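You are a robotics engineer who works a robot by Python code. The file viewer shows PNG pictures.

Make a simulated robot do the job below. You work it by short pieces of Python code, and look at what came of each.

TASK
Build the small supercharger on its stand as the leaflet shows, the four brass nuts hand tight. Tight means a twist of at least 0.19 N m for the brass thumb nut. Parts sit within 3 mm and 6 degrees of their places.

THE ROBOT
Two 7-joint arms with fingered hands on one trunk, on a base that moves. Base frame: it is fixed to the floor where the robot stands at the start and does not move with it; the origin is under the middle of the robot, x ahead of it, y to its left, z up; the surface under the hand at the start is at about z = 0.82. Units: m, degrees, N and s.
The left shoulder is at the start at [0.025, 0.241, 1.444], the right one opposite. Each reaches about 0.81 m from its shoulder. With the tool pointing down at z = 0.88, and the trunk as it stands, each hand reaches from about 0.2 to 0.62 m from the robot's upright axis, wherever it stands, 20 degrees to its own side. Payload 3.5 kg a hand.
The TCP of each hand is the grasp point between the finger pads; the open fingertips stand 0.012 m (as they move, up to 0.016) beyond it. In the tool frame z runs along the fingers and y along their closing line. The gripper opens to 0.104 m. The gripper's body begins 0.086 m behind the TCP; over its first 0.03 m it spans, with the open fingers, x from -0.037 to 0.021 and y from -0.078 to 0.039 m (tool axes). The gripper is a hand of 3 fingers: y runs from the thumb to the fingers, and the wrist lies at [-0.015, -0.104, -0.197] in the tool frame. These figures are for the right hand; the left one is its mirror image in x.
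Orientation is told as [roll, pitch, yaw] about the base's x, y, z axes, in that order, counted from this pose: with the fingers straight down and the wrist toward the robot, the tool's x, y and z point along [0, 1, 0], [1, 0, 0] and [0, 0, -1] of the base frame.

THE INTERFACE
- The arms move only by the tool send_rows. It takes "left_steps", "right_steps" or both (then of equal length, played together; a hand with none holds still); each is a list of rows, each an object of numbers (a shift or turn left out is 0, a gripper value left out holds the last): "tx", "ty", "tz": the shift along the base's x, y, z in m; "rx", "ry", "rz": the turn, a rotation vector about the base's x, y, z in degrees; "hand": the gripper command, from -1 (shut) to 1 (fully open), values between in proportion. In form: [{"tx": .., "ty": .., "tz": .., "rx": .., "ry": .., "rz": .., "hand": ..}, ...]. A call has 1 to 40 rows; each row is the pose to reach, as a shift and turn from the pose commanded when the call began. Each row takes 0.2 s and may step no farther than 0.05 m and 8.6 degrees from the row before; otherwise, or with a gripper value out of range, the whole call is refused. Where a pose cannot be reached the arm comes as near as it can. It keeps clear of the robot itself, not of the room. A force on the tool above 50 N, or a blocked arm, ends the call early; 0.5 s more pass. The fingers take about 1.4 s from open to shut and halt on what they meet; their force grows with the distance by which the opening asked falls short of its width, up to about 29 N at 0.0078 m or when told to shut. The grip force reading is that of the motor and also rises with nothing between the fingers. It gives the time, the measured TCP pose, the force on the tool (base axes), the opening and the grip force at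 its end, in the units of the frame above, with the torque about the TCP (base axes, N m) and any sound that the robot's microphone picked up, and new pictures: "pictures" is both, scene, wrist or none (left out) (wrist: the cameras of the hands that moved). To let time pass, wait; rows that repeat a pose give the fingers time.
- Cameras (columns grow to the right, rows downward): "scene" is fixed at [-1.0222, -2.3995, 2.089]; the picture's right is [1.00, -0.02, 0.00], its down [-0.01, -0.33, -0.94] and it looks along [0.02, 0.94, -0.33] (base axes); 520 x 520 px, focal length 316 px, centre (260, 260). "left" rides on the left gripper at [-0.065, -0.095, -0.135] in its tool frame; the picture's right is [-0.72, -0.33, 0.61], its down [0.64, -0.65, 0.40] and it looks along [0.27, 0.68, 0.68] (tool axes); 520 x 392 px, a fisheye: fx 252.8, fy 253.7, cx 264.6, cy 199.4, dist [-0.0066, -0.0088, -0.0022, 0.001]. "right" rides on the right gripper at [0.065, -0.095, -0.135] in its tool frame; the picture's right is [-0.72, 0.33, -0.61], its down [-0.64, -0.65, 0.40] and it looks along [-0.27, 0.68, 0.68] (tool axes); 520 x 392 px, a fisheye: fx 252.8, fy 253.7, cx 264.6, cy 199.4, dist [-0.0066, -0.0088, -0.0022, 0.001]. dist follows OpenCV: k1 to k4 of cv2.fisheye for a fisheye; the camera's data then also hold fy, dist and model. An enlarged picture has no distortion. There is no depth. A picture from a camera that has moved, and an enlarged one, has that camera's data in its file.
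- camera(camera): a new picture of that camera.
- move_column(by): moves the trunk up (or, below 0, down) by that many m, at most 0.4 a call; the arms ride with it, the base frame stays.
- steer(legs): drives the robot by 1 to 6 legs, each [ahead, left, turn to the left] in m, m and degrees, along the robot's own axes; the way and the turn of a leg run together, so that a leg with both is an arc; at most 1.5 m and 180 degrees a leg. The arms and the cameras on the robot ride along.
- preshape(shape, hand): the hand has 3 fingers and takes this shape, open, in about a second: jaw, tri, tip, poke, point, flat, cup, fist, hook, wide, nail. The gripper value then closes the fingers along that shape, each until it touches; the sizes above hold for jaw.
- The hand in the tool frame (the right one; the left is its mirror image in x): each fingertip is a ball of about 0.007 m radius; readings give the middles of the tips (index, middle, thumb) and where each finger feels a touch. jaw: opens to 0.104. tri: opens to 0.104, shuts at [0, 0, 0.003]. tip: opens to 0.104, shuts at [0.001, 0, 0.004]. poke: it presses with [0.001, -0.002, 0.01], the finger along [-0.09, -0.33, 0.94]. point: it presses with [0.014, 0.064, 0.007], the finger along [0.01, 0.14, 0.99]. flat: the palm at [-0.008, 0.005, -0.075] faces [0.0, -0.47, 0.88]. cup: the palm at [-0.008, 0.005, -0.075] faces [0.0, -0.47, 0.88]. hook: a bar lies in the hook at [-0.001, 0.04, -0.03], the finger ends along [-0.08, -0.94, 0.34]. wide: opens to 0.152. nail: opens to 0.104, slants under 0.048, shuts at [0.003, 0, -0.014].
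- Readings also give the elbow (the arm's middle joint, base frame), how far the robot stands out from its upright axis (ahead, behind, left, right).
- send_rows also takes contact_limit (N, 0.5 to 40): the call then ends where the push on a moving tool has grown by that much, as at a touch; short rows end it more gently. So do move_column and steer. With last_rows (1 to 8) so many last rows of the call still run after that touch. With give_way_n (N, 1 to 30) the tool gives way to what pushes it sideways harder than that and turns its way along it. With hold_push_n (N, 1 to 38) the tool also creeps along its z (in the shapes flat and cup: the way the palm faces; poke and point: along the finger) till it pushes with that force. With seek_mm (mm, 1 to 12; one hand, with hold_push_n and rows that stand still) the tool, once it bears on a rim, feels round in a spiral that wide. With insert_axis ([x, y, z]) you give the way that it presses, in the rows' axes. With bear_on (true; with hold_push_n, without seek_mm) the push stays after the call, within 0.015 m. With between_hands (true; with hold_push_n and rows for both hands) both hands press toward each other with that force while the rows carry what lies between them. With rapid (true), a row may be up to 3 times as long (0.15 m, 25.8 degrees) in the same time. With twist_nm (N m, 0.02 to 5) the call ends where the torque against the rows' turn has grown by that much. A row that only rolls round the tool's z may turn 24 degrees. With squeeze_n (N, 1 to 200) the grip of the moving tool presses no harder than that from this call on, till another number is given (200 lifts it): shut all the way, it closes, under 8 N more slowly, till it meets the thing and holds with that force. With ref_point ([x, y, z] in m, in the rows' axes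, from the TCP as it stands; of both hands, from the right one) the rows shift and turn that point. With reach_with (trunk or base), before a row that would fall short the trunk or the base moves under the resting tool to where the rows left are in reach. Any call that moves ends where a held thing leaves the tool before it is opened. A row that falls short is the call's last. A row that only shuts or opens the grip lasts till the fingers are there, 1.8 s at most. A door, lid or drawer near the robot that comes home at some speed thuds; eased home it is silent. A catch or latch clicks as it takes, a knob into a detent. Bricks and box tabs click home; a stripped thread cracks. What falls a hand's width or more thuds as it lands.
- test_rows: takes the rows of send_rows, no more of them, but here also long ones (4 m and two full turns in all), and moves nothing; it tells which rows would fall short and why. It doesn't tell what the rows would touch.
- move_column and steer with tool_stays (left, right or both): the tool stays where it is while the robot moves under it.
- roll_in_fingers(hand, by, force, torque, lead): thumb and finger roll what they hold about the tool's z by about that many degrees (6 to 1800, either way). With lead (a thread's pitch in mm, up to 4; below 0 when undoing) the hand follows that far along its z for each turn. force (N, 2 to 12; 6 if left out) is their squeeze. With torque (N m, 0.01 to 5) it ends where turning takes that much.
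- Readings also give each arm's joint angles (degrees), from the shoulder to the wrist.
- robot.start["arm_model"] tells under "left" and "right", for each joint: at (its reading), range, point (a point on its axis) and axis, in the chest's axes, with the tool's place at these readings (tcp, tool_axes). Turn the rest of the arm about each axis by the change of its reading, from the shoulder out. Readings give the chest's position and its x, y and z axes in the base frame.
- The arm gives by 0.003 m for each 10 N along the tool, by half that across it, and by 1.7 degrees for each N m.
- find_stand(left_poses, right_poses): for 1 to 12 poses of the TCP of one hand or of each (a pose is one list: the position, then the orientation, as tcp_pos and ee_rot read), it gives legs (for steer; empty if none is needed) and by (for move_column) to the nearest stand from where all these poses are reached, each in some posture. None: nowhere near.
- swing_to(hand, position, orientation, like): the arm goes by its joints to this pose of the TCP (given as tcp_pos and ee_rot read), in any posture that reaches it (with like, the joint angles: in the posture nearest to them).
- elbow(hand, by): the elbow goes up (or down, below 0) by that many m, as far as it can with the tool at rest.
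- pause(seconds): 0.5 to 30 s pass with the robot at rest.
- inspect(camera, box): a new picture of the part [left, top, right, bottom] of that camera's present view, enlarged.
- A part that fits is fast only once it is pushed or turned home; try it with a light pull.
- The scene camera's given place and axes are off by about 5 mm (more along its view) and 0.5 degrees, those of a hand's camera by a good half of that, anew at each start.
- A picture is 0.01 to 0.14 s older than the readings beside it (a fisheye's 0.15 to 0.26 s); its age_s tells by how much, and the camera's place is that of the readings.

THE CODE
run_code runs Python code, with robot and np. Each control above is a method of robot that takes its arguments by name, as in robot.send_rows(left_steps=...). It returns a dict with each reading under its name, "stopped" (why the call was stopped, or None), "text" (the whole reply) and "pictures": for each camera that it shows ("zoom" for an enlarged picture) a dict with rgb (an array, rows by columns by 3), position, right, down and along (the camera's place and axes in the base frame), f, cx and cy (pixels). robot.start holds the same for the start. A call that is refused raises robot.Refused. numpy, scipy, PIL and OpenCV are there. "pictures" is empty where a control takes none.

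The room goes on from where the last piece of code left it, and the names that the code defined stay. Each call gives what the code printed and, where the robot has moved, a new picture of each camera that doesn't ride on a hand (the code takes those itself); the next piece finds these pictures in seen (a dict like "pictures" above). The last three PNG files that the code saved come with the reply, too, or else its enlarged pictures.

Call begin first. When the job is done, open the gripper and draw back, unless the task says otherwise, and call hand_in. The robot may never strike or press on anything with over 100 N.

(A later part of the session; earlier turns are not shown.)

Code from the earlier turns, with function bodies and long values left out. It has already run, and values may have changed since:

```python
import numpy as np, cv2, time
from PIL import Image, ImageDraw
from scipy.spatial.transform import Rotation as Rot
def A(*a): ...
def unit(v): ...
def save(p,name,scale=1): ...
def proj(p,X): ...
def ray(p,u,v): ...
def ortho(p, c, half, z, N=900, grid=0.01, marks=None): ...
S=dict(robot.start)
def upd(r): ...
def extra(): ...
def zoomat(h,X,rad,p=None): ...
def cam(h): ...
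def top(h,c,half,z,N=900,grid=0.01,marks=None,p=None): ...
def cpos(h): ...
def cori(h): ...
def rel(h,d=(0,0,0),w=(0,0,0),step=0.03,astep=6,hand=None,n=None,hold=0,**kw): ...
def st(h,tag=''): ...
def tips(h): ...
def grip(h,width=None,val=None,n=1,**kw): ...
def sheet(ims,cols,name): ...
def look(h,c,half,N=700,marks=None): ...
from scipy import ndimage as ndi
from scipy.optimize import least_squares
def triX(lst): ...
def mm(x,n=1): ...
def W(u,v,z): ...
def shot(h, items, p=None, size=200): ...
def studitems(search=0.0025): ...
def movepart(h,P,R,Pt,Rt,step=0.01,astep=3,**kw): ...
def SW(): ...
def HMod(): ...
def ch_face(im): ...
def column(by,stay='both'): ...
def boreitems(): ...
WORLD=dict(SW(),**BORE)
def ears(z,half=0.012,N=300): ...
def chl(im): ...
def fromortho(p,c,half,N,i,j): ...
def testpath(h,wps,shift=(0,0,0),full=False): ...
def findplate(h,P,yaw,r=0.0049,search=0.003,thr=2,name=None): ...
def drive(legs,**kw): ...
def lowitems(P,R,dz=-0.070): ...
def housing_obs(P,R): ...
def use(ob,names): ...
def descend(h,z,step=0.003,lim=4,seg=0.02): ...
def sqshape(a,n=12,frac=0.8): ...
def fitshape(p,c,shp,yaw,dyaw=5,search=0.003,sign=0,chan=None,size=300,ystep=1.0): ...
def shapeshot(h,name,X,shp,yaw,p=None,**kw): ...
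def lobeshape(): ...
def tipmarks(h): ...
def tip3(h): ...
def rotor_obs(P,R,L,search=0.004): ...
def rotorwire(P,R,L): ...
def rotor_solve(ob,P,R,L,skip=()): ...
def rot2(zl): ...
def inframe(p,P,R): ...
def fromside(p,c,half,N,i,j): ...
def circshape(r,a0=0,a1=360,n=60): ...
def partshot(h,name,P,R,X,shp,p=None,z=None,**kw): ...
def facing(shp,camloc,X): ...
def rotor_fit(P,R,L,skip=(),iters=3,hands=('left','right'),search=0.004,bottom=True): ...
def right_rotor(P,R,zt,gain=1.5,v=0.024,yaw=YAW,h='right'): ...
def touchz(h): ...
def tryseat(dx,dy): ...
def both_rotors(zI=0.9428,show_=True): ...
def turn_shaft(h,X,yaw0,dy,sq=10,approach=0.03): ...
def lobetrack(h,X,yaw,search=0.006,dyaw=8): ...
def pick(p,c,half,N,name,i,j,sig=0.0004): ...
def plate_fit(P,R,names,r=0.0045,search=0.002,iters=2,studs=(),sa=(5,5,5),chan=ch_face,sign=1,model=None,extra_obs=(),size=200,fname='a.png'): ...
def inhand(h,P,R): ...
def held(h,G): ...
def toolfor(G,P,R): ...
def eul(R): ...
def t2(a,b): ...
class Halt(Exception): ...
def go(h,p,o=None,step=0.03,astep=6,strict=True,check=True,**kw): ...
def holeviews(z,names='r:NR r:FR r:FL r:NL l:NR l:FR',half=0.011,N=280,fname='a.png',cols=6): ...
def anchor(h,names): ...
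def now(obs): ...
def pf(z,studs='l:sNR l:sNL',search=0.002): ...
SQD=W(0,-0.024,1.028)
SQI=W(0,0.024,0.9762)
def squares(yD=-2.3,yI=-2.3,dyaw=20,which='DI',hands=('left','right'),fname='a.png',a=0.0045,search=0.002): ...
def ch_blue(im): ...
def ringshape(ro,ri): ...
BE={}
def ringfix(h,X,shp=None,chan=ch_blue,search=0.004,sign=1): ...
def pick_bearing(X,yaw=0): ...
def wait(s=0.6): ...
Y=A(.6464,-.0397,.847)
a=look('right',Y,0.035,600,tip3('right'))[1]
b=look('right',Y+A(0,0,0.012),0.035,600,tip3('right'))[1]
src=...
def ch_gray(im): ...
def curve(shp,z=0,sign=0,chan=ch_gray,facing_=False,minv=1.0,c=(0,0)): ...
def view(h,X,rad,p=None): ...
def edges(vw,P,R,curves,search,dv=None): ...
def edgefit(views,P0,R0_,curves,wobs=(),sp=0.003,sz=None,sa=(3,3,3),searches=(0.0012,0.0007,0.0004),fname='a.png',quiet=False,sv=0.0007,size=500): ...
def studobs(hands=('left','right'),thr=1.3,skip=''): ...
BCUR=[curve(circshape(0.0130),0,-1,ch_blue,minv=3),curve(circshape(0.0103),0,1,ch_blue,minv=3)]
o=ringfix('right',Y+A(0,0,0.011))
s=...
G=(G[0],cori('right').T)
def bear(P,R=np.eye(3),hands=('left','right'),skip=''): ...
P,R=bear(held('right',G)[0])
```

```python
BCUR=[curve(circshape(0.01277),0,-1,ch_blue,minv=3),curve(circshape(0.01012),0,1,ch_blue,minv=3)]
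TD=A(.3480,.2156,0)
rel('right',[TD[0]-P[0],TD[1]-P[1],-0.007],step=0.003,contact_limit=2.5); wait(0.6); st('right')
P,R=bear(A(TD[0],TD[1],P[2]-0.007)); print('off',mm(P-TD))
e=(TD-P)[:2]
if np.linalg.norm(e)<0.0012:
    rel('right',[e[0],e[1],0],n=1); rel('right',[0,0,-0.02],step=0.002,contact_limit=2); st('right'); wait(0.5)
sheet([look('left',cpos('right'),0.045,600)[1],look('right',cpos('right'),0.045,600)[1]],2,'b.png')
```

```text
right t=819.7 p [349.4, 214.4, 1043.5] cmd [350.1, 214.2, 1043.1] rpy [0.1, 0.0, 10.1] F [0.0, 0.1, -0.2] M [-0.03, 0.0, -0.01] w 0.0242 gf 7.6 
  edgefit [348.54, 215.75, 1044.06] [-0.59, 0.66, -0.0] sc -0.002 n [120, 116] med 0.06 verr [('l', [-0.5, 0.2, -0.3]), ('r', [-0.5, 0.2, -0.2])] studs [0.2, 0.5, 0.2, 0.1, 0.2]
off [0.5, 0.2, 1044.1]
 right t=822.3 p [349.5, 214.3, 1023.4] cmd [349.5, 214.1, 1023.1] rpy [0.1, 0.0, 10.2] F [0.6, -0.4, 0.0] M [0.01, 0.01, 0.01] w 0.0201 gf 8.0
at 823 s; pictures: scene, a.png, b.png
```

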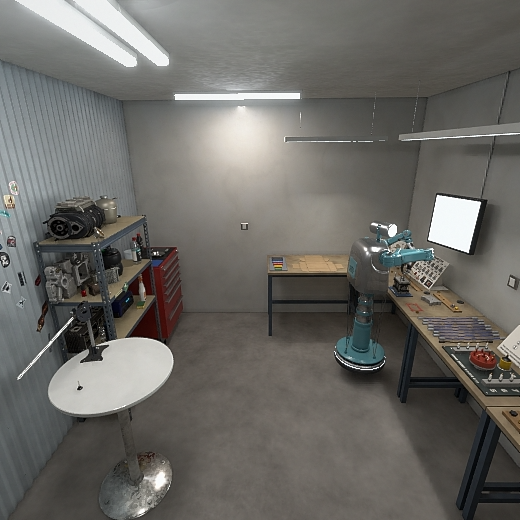

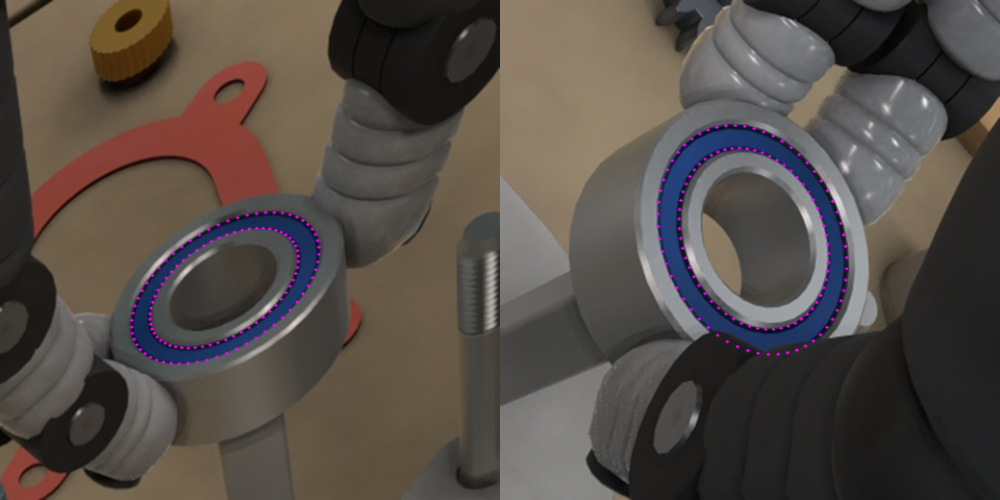

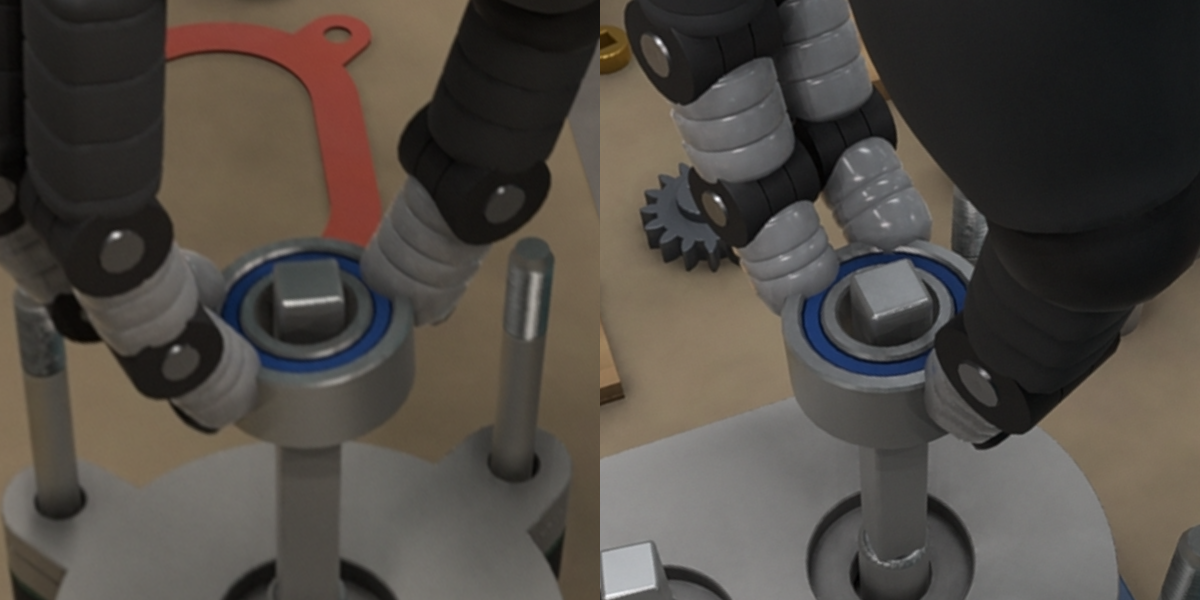

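```python
tips('right'); print(mm(touchz('right')))
rel('right',[0,0,-0.050],step=0.005,hand=0.016/0.052-1,contact_limit=3,squeeze_n=6); st('right'); tips('right'); print(mm(touchz('right')))
sheet([look('left',W(0,-.024,0.97),0.055,600)[1],look('right',W(0,-.024,0.97),0.055,600)[1]],2,'b.png')
```

```text
tips [[9.1, 14.4, 3.9], [-9.0, 15.9, 2.7], [-0.4, -18.1, 1.3]]
[[8.4, 14.5, 4.7], [-4.1, 13.3, 9.0], [0.1, -16.3, 3.0]]
 right t=825.2 p [348.8, 214.1, 972.9] cmd [349.4, 214.1, 973.1] rpy [0.1, -0.1, 10.1] F [0.0, -0.6, 0.0] M [0.0, 0.01, -0.03] w 0.0199 gf 6.0 
   tips [[9.1, 14.4, 3.9], [-7.7, 15.0, 3.5], [-0.9, -18.7, 3.0]]
[[8.1, 14.2, 3.5], [-3.9, 13.4, 9.8], [0.5, -15.5, 2.8]]
at 825 s; pictures: scene, b.png
```

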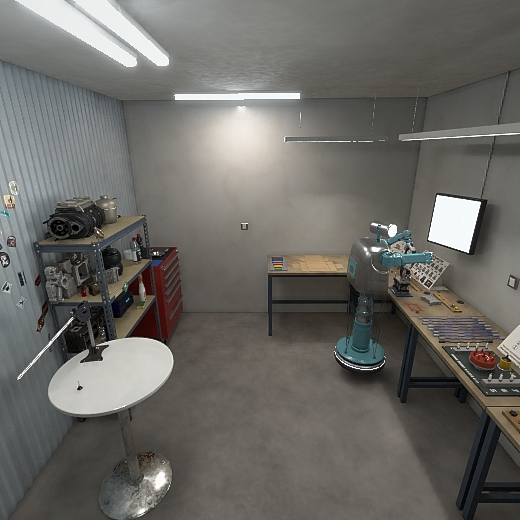

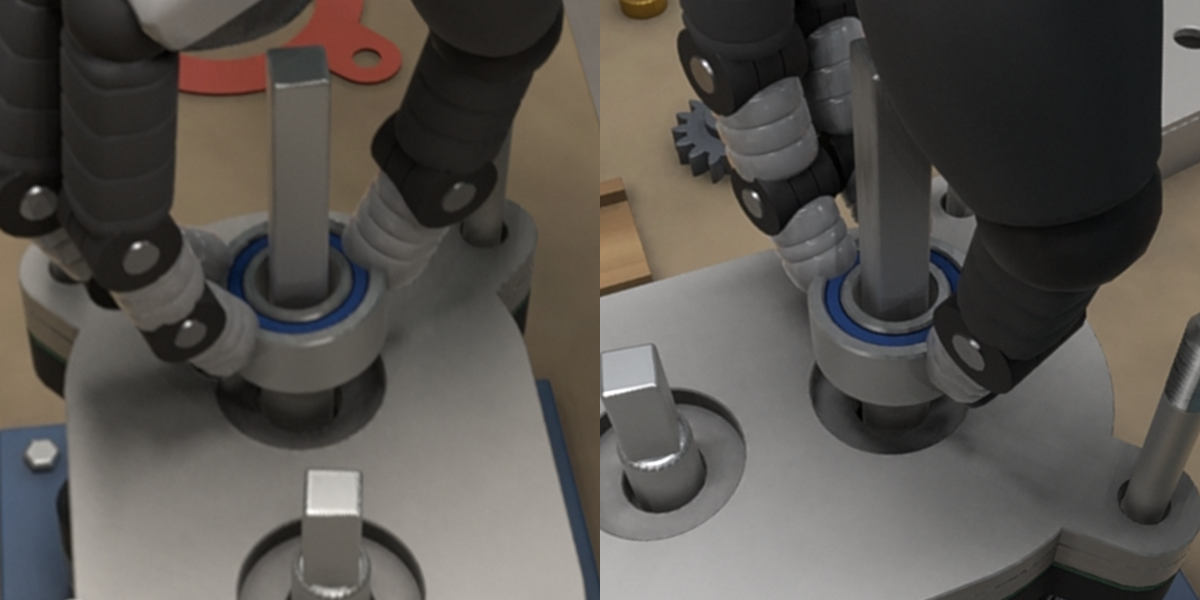

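```python
rel('right',[0,0.0003,-0.017],step=0.002,contact_limit=2.5); st('right'); print(mm(touchz('right')))
a=look('left',W(0,-.024,0.955),0.04,600)[1]
grip('right',0.040,n=3); st('right'); extra()
b=look('left',W(0,-.024,0.955),0.04,600)[1]; c=look('right',W(0,-.024,0.955),0.04,600)[1]
sheet([a,b,c],3,'b.png')
```

```text
right t=827.5 p [349.9, 214.9, 958.5] cmd [349.4, 214.4, 956.1] rpy [0.1, -0.1, 10.0] F [0.7, -3.7, 9.7] M [0.03, -0.05, -0.08] w 0.0201 gf 5.6 
[]
   (cmd reset right, off by [-0.1  0.4  7.7])
 right t=830.2 p [349.3, 214.8, 963.8] cmd [349.3, 214.8, 963.8] rpy [0.4, -0.2, 10.1] F [-0.6, 0.2, -1.2] M [0.02, 0.01, 0.02] w 0.039 gf 0.1 
   > right joints allow a turn about the tool's z of: [70.0, -80.0]
at 830 s; pictures: scene, b.png
```

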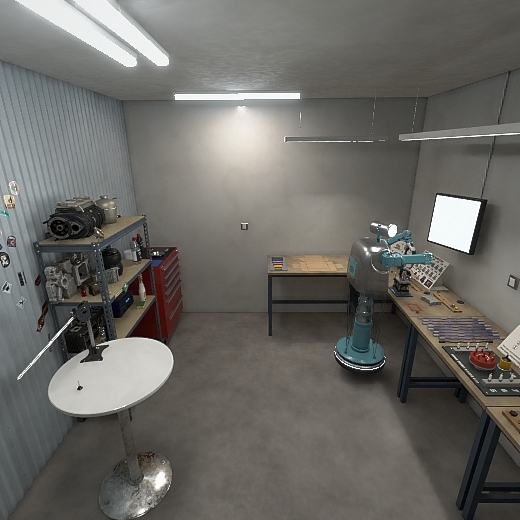

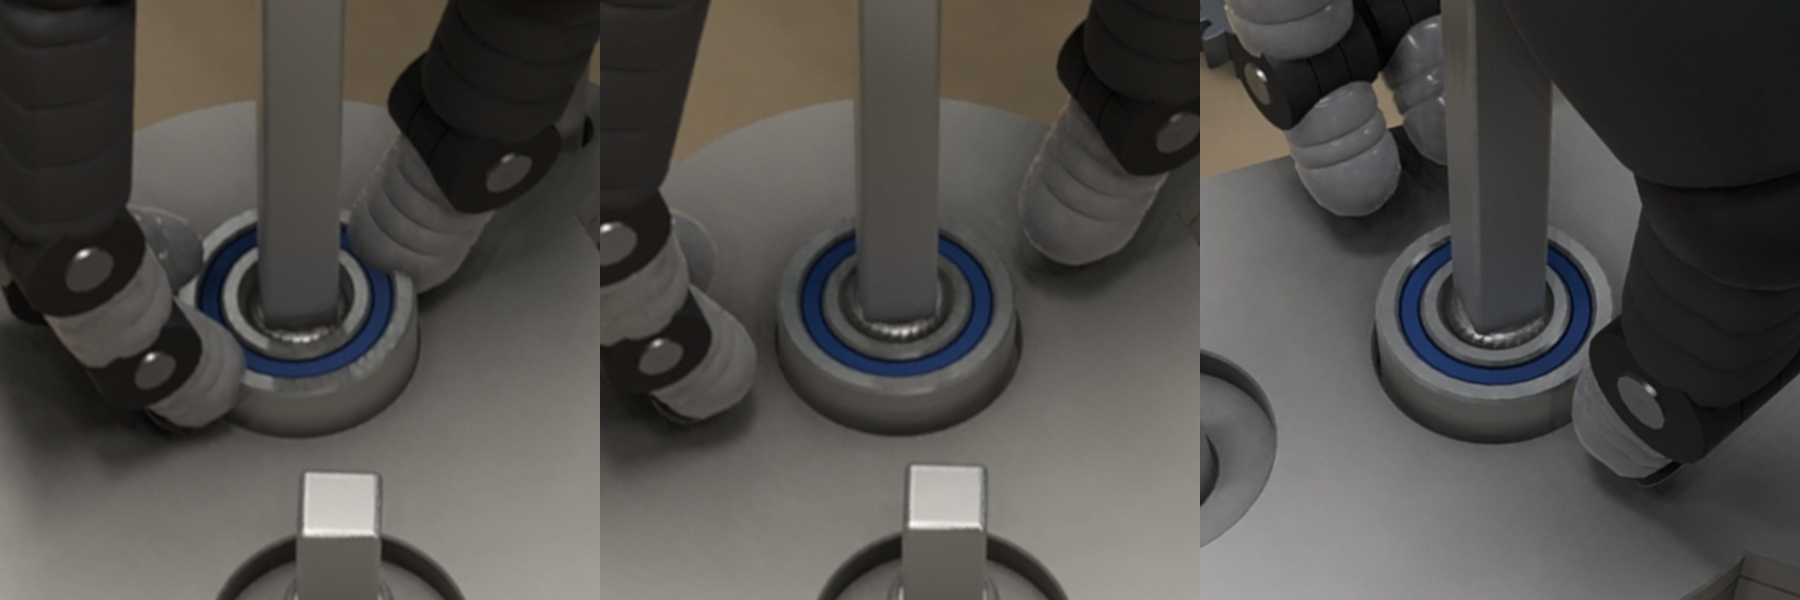

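```python
rel('right',[0,0,0.10],step=0.015,contact_limit=4); st('right'); wait(0.5)
P,R=bear(W(0,-.024,0.955)); print('off',mm(P-W(0,-.024,0)))
Image.open('a.png').save('c.png')
go('right',[.50,0.05,1.07],[0,0,5]); go('right',[.637,-.096,0.93],[0,0,0])
def pick_bearing(X,yaw=0,z=0.8462):
    grip('right',0.046,n=2,squeeze_n=6)
    go('right',[X[0],X[1],0.885],[0,0,yaw],step=0.015); go('right',[X[0],X[1],0.864],step=0.008); wait(0.5)
    o=ringfix('right',A(X[0],X[1],0.8475)); print('seen',mm(o['Y']),o['sc']); Y=o['Y']
    go('right',[Y[0],Y[1],0.856],step=0.004,contact_limit=3)
    go('right',[Y[0],Y[1],z],step=0.002,contact_limit=2.5,strict=False); st('right'); print(mm(touchz('right')))
    wait(0.5); st('right')
    grip('right',0.018,n=3,squeeze_n=5); st('right'); tips('right'); print(mm(touchz('right')))
    return Y
Y=pick_bearing(BE['B'])
a=look('right',Y,0.035,600,tip3('right'))[1]
rel('right',[0,0,0.012],step=0.004); wait(0.5); st('right'); tips('right'); print(mm(touchz('right')))
b=look('right',Y+A(0,0,0.012),0.035,600,tip3('right'))[1]
sheet([a,b],2,'b.png')
```

```text
(cmd reset right, off by [-1.2 -1.2 -8.9])
 right t=834.6 p [348.1, 213.6, 1054.9] cmd [348.1, 213.6, 1054.9] rpy [-0.2, -0.1, 10.1] F [-0.3, -0.1, 0.0] M [0.02, -0.02, 0.0] w 0.039 gf 0.0 
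  edgefit [347.89, 216.21, 954.88] [-0.18, -0.28, 0.0] sc 0.003 n [102, 98] med 0.10 verr [('l', [-0.5, 0.3, -0.0]), ('r', [0.3, 0.6, 0.2])] studs [0.2, 0.1, 0.3, 0.1, 0.3]
off [-0.1, 0.3, 954.9]
seen [636.9, -95.4, 847.5] 2.6534222873212494
 right t=845.5 p [636.9, -94.4, 844.9] cmd [636.9, -95.2, 846.0] rpy [0.1, -0.2, -0.2] F [0.0, 0.0, -0.4] M [0.03, -0.02, 0.02] w 0.0446 gf 0.0 
[[12.0, 31.5, 11.9]]
 right t=846.0 p [636.9, -94.3, 844.9] cmd [636.9, -95.2, 846.0] rpy [0.1, -0.2, -0.2] F [1.1, 0.8, 0.5] M [-0.01, -0.01, -0.01] w 0.0447 gf 0.0 
 right t=847.1 p [636.7, -94.3, 845.1] cmd [636.9, -95.2, 846.0] rpy [0.1, -0.2, -0.2] F [-0.4, 0.4, 0.3] M [0.01, 0.02, 0.0] w 0.0268 gf 4.9 
   tips [[8.3, 19.8, 3.0], [-9.3, 20.1, 3.1], [0.4, -21.1, 3.3]]
[[7.1, 15.4, 4.0], [-7.7, 14.8, 3.4], [0.9, -16.8, 4.8]]
 right t=848.5 p [635.5, -95.8, 858.0] cmd [636.7, -95.3, 858.0] rpy [0.1, -0.2, -0.2] F [-0.9, -0.2, -0.7] M [0.0, 0.0, 0.01] w 0.0264 gf 4.9 
   tips [[8.5, 19.2, 4.0], [-9.3, 20.1, 3.1], [0.4, -21.1, 3.3]]
[[6.7, 14.9, 3.8], [-6.6, 15.3, 3.1], [0.0, -14.5, 2.8]]
at 849 s; pictures: scene, a.png, c.png, b.png
```

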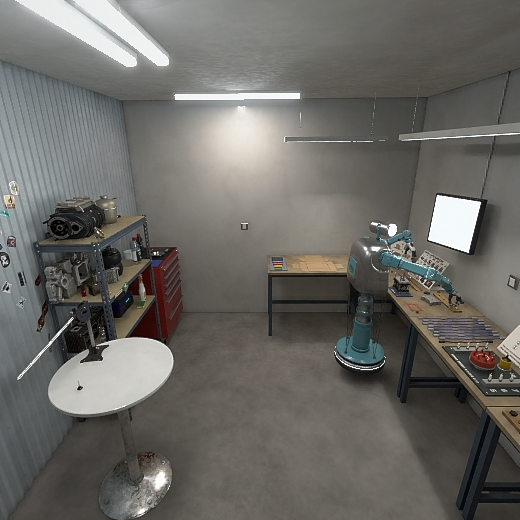

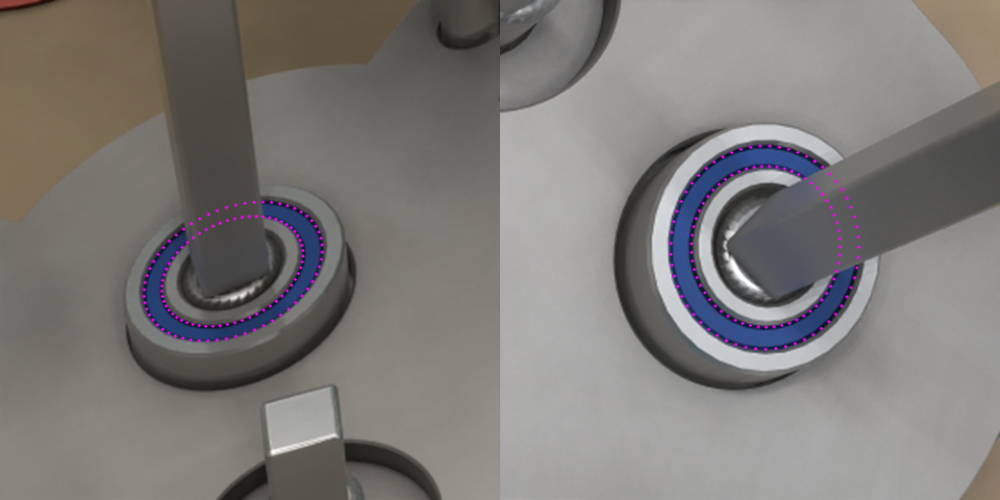

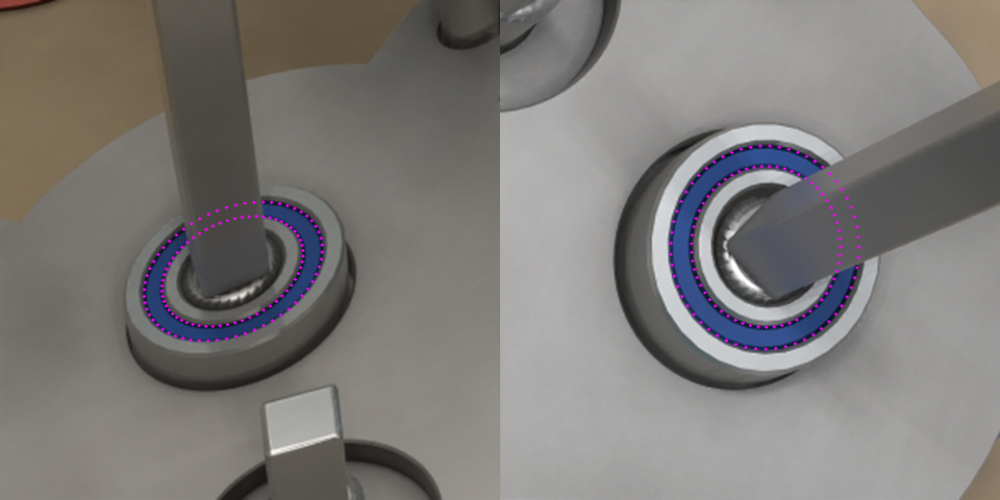

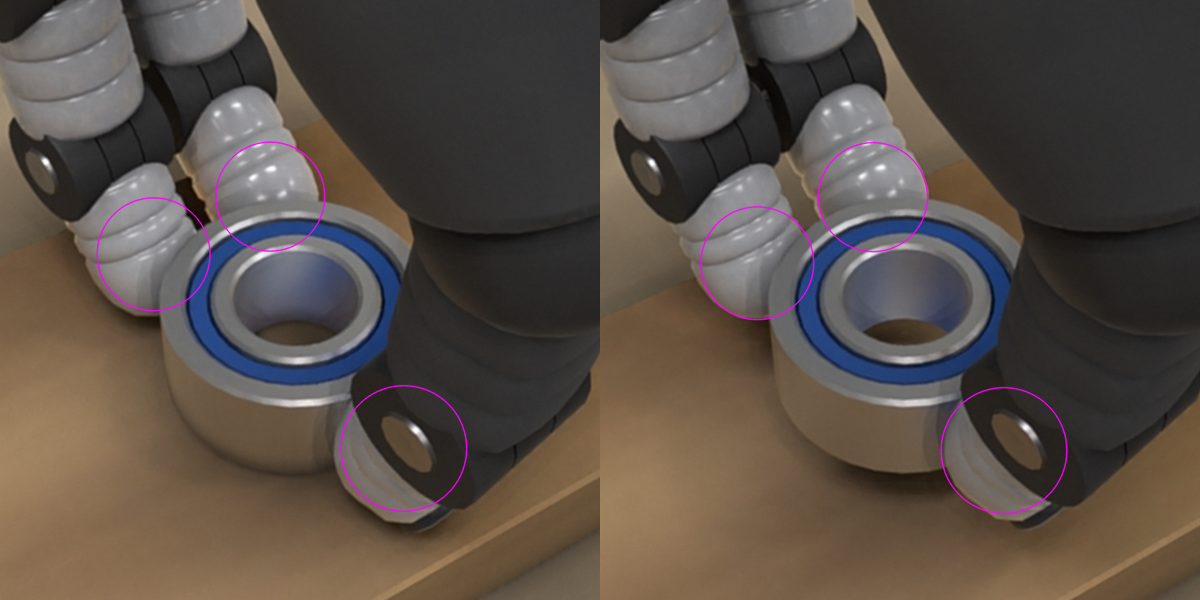

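```python
G=(A(0,0.0005,-0.002),cori('right').T)
go('right',[.63,-.08,0.95],step=0.02); go('right',[.50,0.07,1.07],[0,0,-2]); go('right',W(-0.0,.024,1.07),[0,0,-2],step=0.025)
go('right',W(0,.024,0.996),step=0.005,contact_limit=3); wait(0.6); st('right')
P,R=bear(held('right',G)[0]); print('off',mm(P-SQI))
sheet([look('left',SQI+A(0,0,0.01),0.05,600)[1],look('right',SQI+A(0,0,0.01),0.05,600)[1]],2,'b.png')
```

```text
right t=858.8 p [350.8, 263.4, 995.0] cmd [350.0, 263.8, 995.8] rpy [-0.1, 0.1, -1.8] F [-0.3, 0.2, 0.3] M [0.03, 0.01, -0.01] w 0.0273 gf 4.6 
  edgefit [351.45, 262.46, 997.3] [1.49, 0.56, 0.01] sc -0.001 n [120, 118] med 0.08 verr [('l', [-0.4, 0.0, -0.3]), ('r', [-0.4, -0.3, 0.5])] studs [0.3, 0.6, 0.2, 0.3]
off [1.6, -1.4, 21.1]
at 859 s; pictures: scene, a.png, b.png
```

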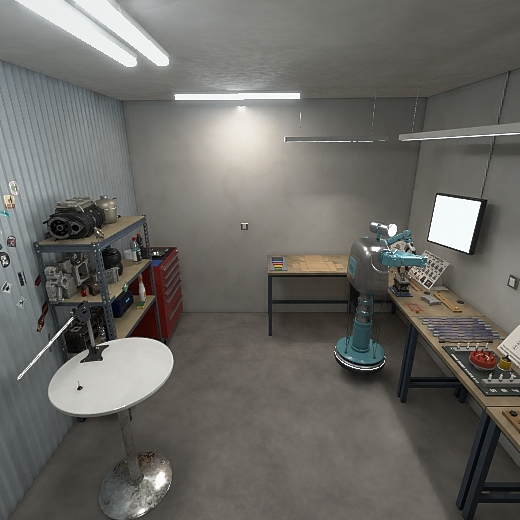

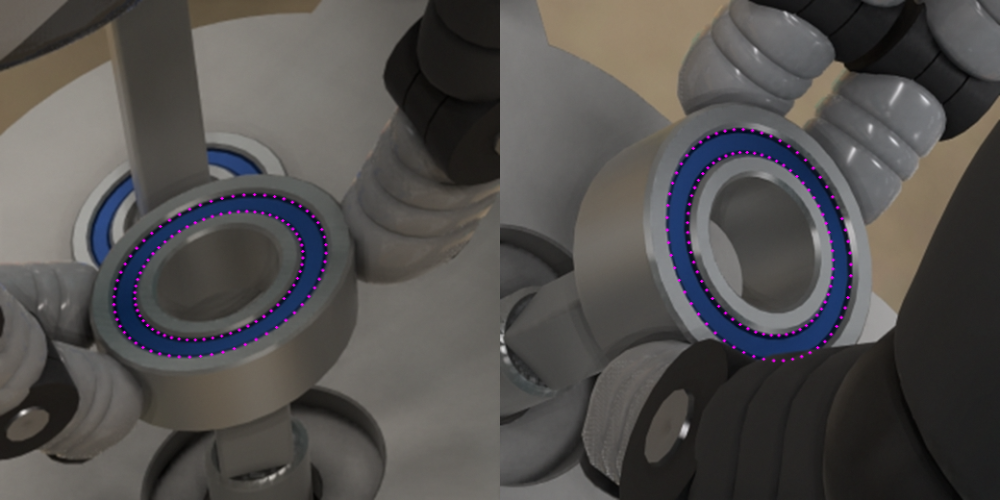

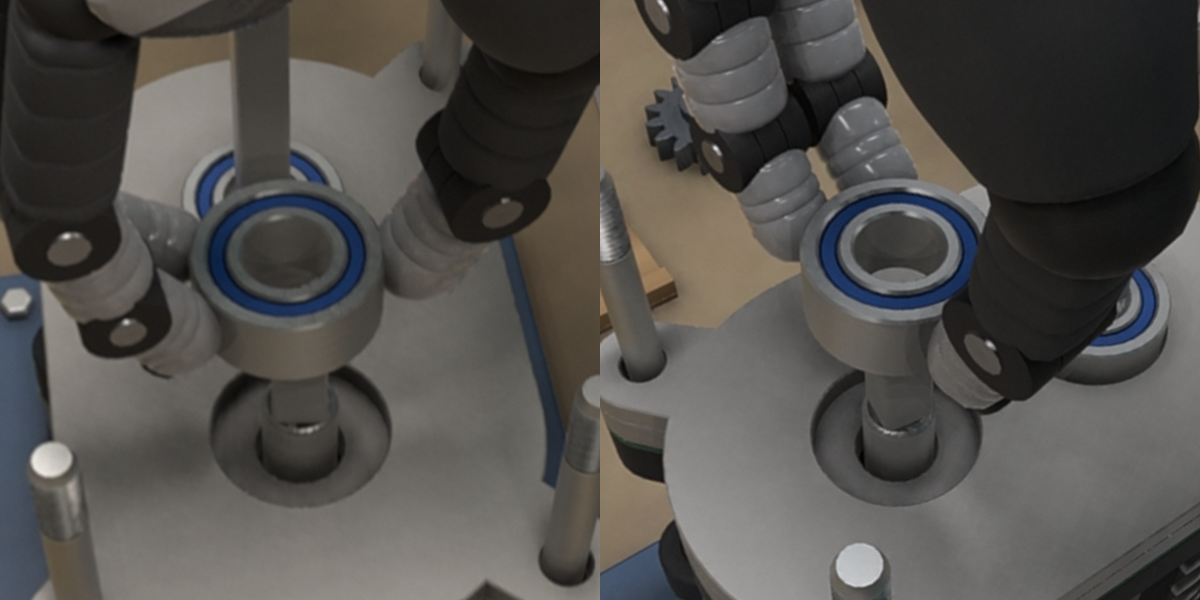

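```python
TI=A(.3496,.2638,0)
movepart('right',P,R,A(TI[0],TI[1],0.992),np.eye(3),step=0.003,contact_limit=2.5); wait(0.6); st('right')
P,R=bear(A(TI[0],TI[1],0.992)); print('off',mm(P-TI))
e=(TI-P)[:2]
if np.linalg.norm(e)<0.0012:
    rel('right',[e[0],e[1],0],n=1); rel('right',[0,0,-0.02],step=0.002,contact_limit=2); st('right')
    if not S['stopped']:
        rel('right',[0,0.0003,0.9585-cpos('right')[2]],step=0.002,contact_limit=2); st('right'); wait(0.5); st('right')
sheet([look('left',cpos('right'),0.04,600)[1],look('right',cpos('right'),0.04,600)[1]],2,'b.png')
```

```text
right t=860.2 p [348.0, 264.4, 989.9] cmd [348.2, 265.1, 990.5] rpy [-1.2, -0.6, -1.8] F [0.7, -0.7, -0.9] M [0.01, 0.01, -0.01] w 0.0269 gf 4.7 
  edgefit [349.58, 263.67, 992.52] [0.17, -0.01, -0.0] sc -0.001 n [120, 118] med 0.08 verr [('l', [-0.4, 0.1, -0.2]), ('r', [0.3, -0.3, 0.6])] studs [0.2, 0.3, 0.2]
off [-0.0, -0.1, 992.5]
 right t=863.0 p [347.3, 264.7, 971.7] cmd [348.1, 265.1, 970.7] rpy [-1.2, -0.6, -1.8] F [0.3, 0.1, 0.3] M [-0.02, 0.0, -0.01] w 0.0265 gf 3.2 
 right t=865.3 p [348.6, 265.6, 964.1] cmd [348.6, 265.6, 964.1] rpy [-1.1, -0.7, -1.9] F [0.8, -1.0, 10.1] M [0.06, -0.11, -0.05] w 0.0217 gf 5.1 STOP:stopped in row 7 (right hand): the force on the tool changed by as much as was asked; the commanded pose now lies on the row's line, as far along as the tool got
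 right t=865.8 p [348.7, 265.3, 964.6] cmd [348.6, 265.6, 964.1] rpy [-1.1, -0.7, -1.9] F [1.7, -0.7, 4.4] M [-0.01, 0.13, 0.0] w 0.017 gf 3.3
at 866 s; pictures: scene, a.png, b.png
```

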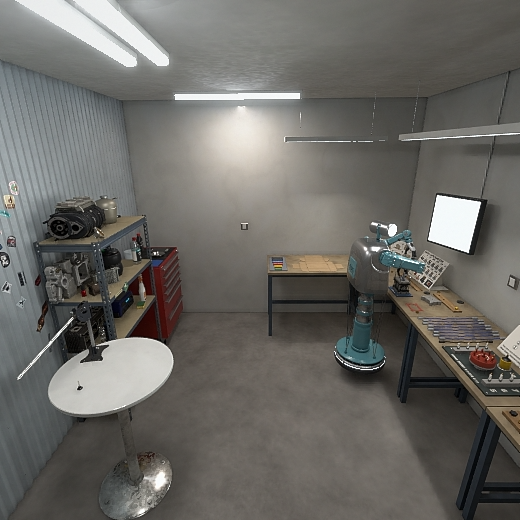

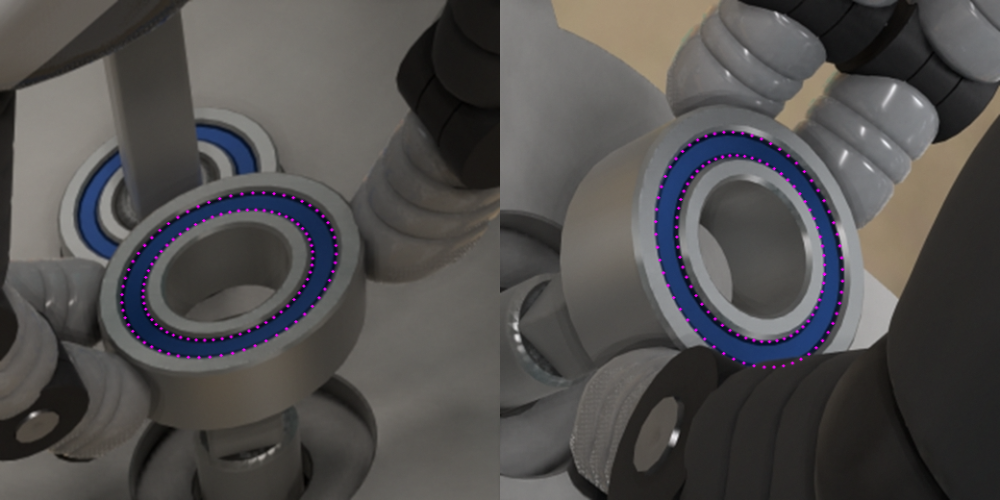

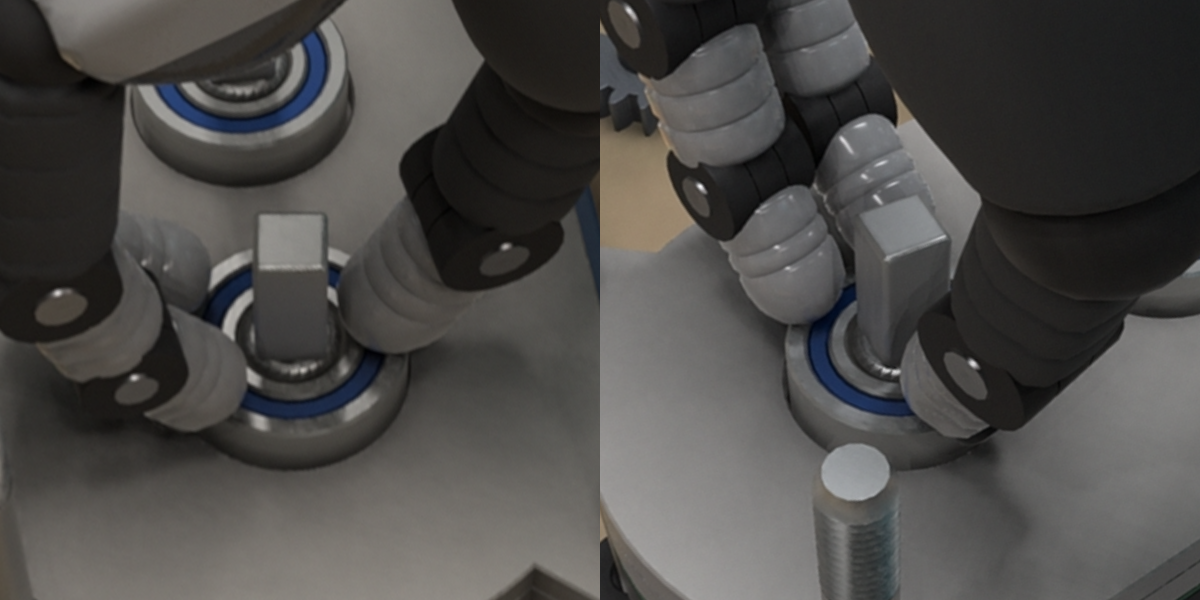

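```python
rel('right',[0,0,0.004],n=1); grip('right',0.04,n=2); rel('right',[0,0,0.11],step=0.015,contact_limit=4); st('right')
go('right',W(0.02,0,1.085),[0,10,5]); wait(0.6)
P,R=bear(W(0,.024,0.955)); print('off',mm(P-W(0,.024,0))); Image.open('a.png').save('c.png')
P,R=bear(W(0,-.024,0.955)); print('off',mm(P-W(0,-.024,0)))
SQ=squares(yI=-8)
sheet([look('left',W(0,0,0.96),0.06,700)[1],look('right',W(0,0,0.96),0.06,700)[1]],2,'b.png')
```

```text
right t=872.5 p [347.6, 265.3, 1076.1] cmd [348.1, 265.4, 1077.1] rpy [-1.2, -0.6, -1.8] F [-0.9, 0.5, 0.0] M [-0.01, 0.0, -0.01] w 0.0385 gf 0.1 
  edgefit [349.35, 264.33, 954.85] [-0.08, -0.44, 0.0] sc 0.004 n [102, 111] med 0.11 verr [('l', [-0.3, -0.2, 0.3]), ('r', [-0.1, -0.9, 0.1])] studs [0.2, 0.2, 0.1, 0.6, 0.4, 0.0]
off [-0.5, 0.5, 954.9]
  edgefit [347.92, 216.32, 954.99] [-0.31, -0.25, 0.0] sc 0.002 n [102, 95] med 0.09 verr [('l', [-0.3, -0.2, 0.2]), ('r', [-0.1, -0.9, 0.2])] studs [0.2, 0.1, 0.1, 0.5, 0.2, 0.1]
off [-0.1, 0.4, 955.0]
D [347.7, 215.7, 1027.9] off [-0.3, -0.2, -0.1] [(-0.7, 1.3), (-0.3, 0.9)]
I [349.4, 263.7, 976.4] off [-0.5, -0.2, 0.2] [(-10.4, 2.0), (-9.2, 3.0)]
at 874 s; pictures: scene, c.png, a.png, b.png
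```

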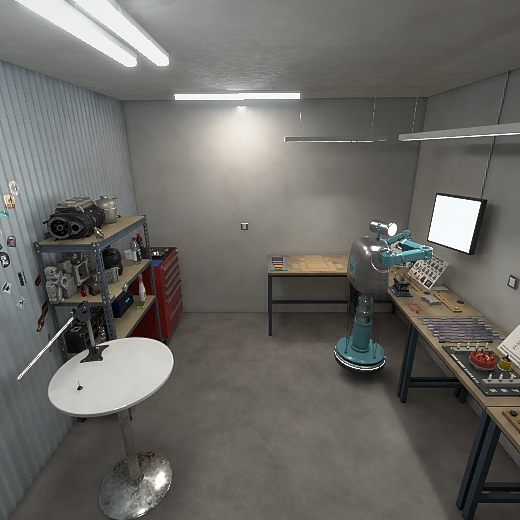

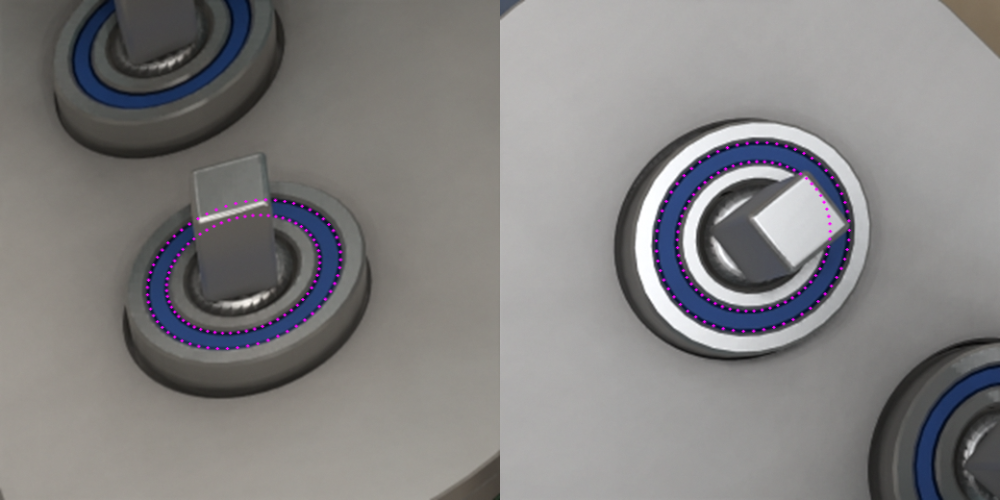

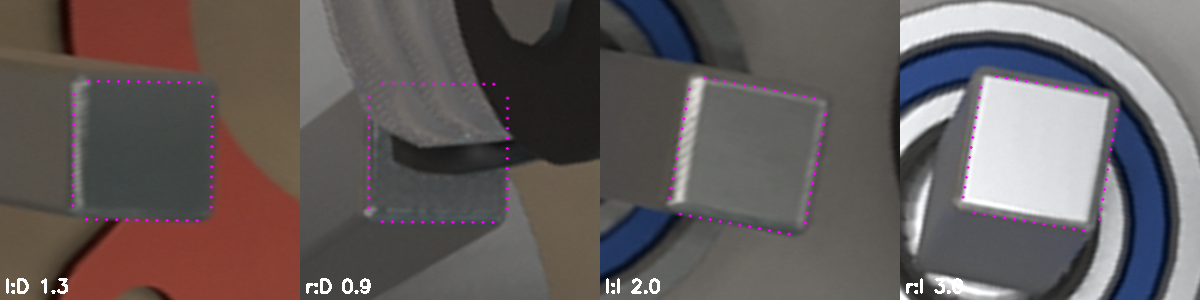

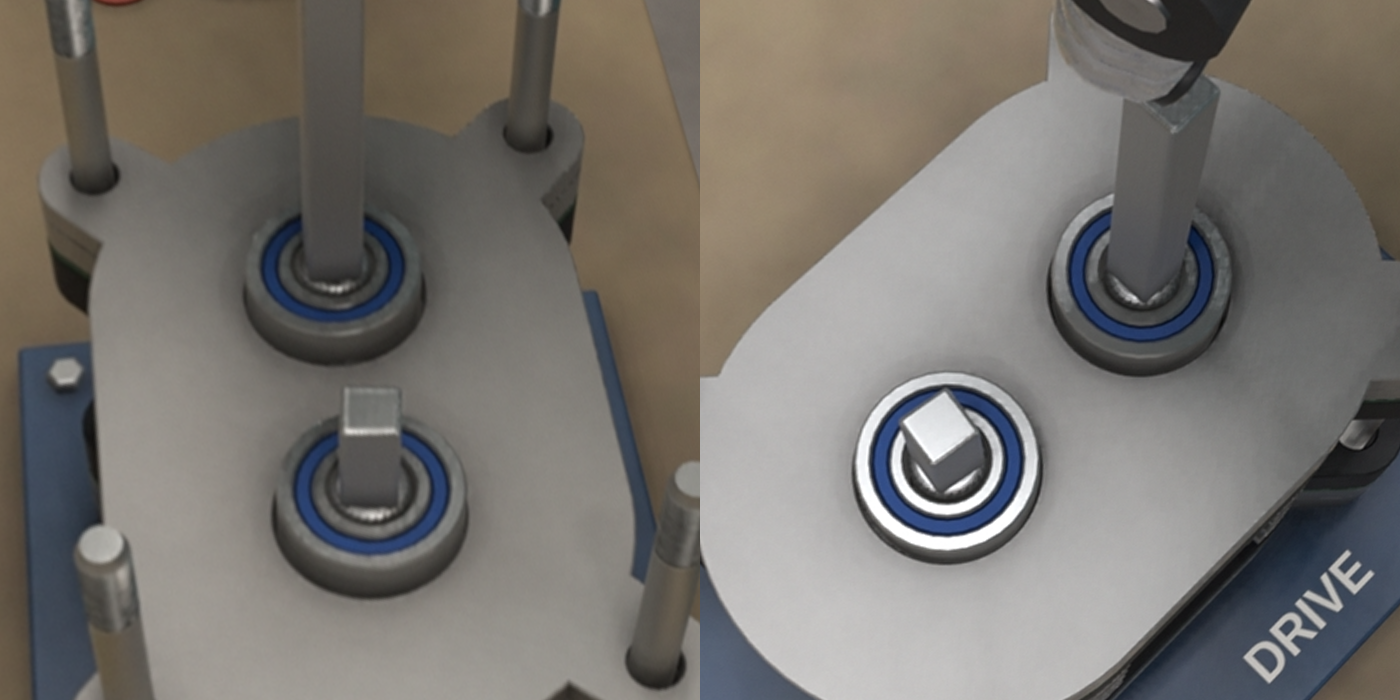

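```python
go('right',[0.52,0.16,1.06],[0,10,0]); go('right',[0.635,0.135,0.90],[0,15,0],step=0.02); wait(0.6)
p1,im1=top('right',[0.56,0.19],0.045,0.832,800); print(mm(p1['position']))
save(im1,'a.png'); save(cam('right'),'b.png',2)
```

```text
[578.0, 199.9, 1054.5]
at 879 s; pictures: scene, a.png, b.png
```

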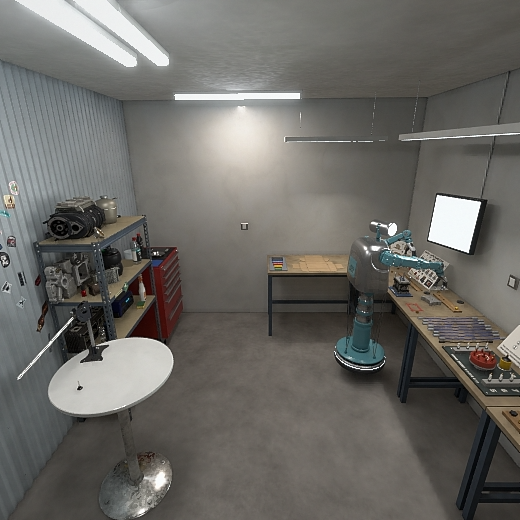

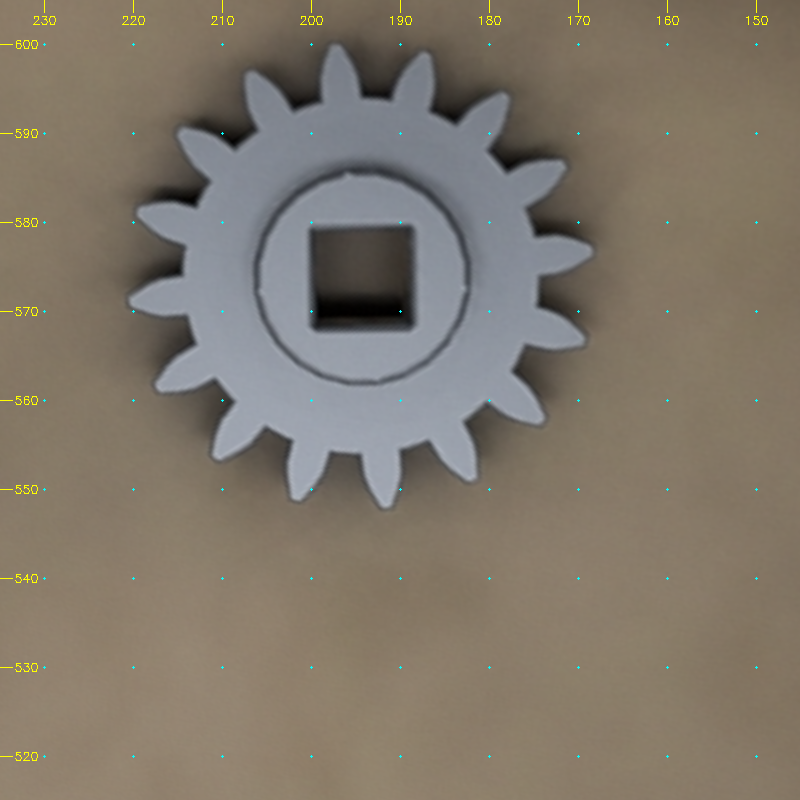

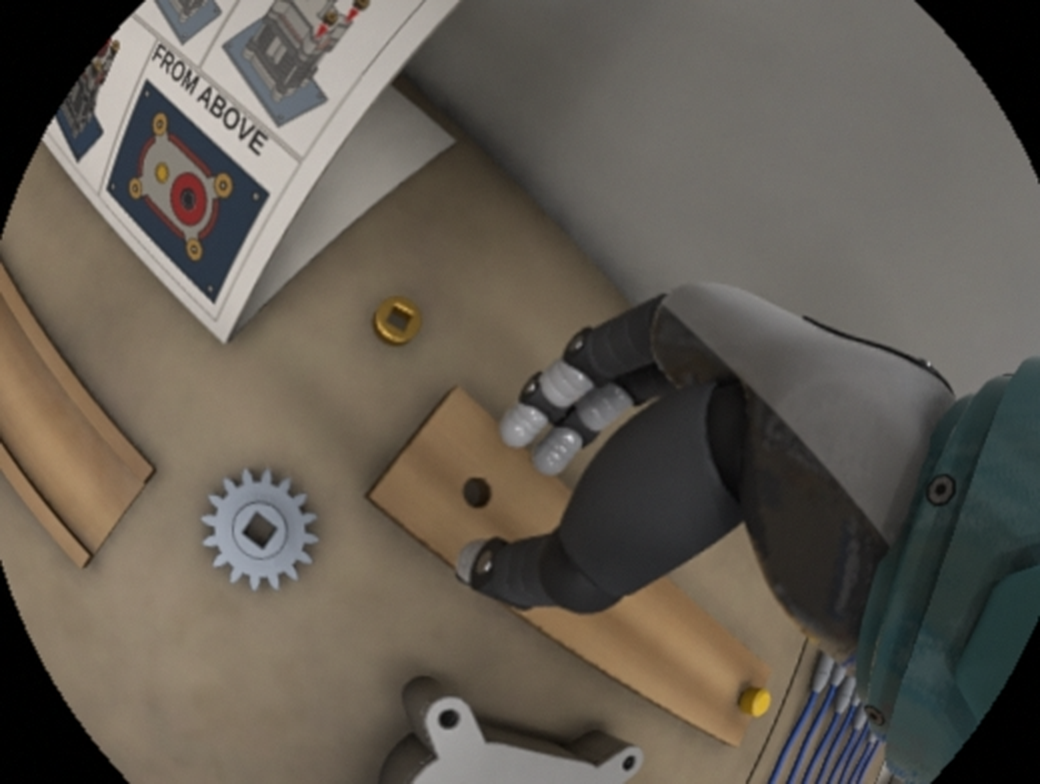

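```python
v1=view('right',A(.574,.1944,.832),0.034)
grip('right',0.066,n=2)
go('right',[0.574,0.194,0.875],[0,0,0],step=0.02); wait(0.6); tips('right')
v2=view('right',A(.574,.1944,.832),0.034)
vis=[];L=[];L2=[]
for v in (v1,v2):
    Y,a,sc,im=fitshape(v['p'],A(.574,.1944,.838),sqshape(0.0055),0,dyaw=4,search=0.004,sign=1,size=450); L.append((v['p'],Y)); vis.append(im); print(mm(Y),a,sc)
Xh,e=triX(L); print('hub top',mm(Xh),mm(e))
ims=[ortho(v2['p'],Xh,0.032,z,450,0.01,[[Xh[0]+0.0262*np.cos(t),Xh[1]+0.0262*np.sin(t)] for t in np.radians(6.1+22.5*np.arange(16))]) for z in (0.820,0.830,0.832,0.834)]
sheet(vis+ims,3,'a.png'); save(v2['p'],'b.png',1.6)
```

```text
tips [[8.5, 40.1, 4.6], [-9.5, 40.6, 4.8], [-0.6, -41.4, 2.9]]
[574.1, 194.4, 838.0] 3.8 2.3353902282470056
[573.7, 193.9, 838.0] 3.5999999999999996 1.8053779454045378
hub top [573.9, 194.2, 837.9] [0.3, 0.3]
at 882 s; pictures: scene, a.png, b.png
```

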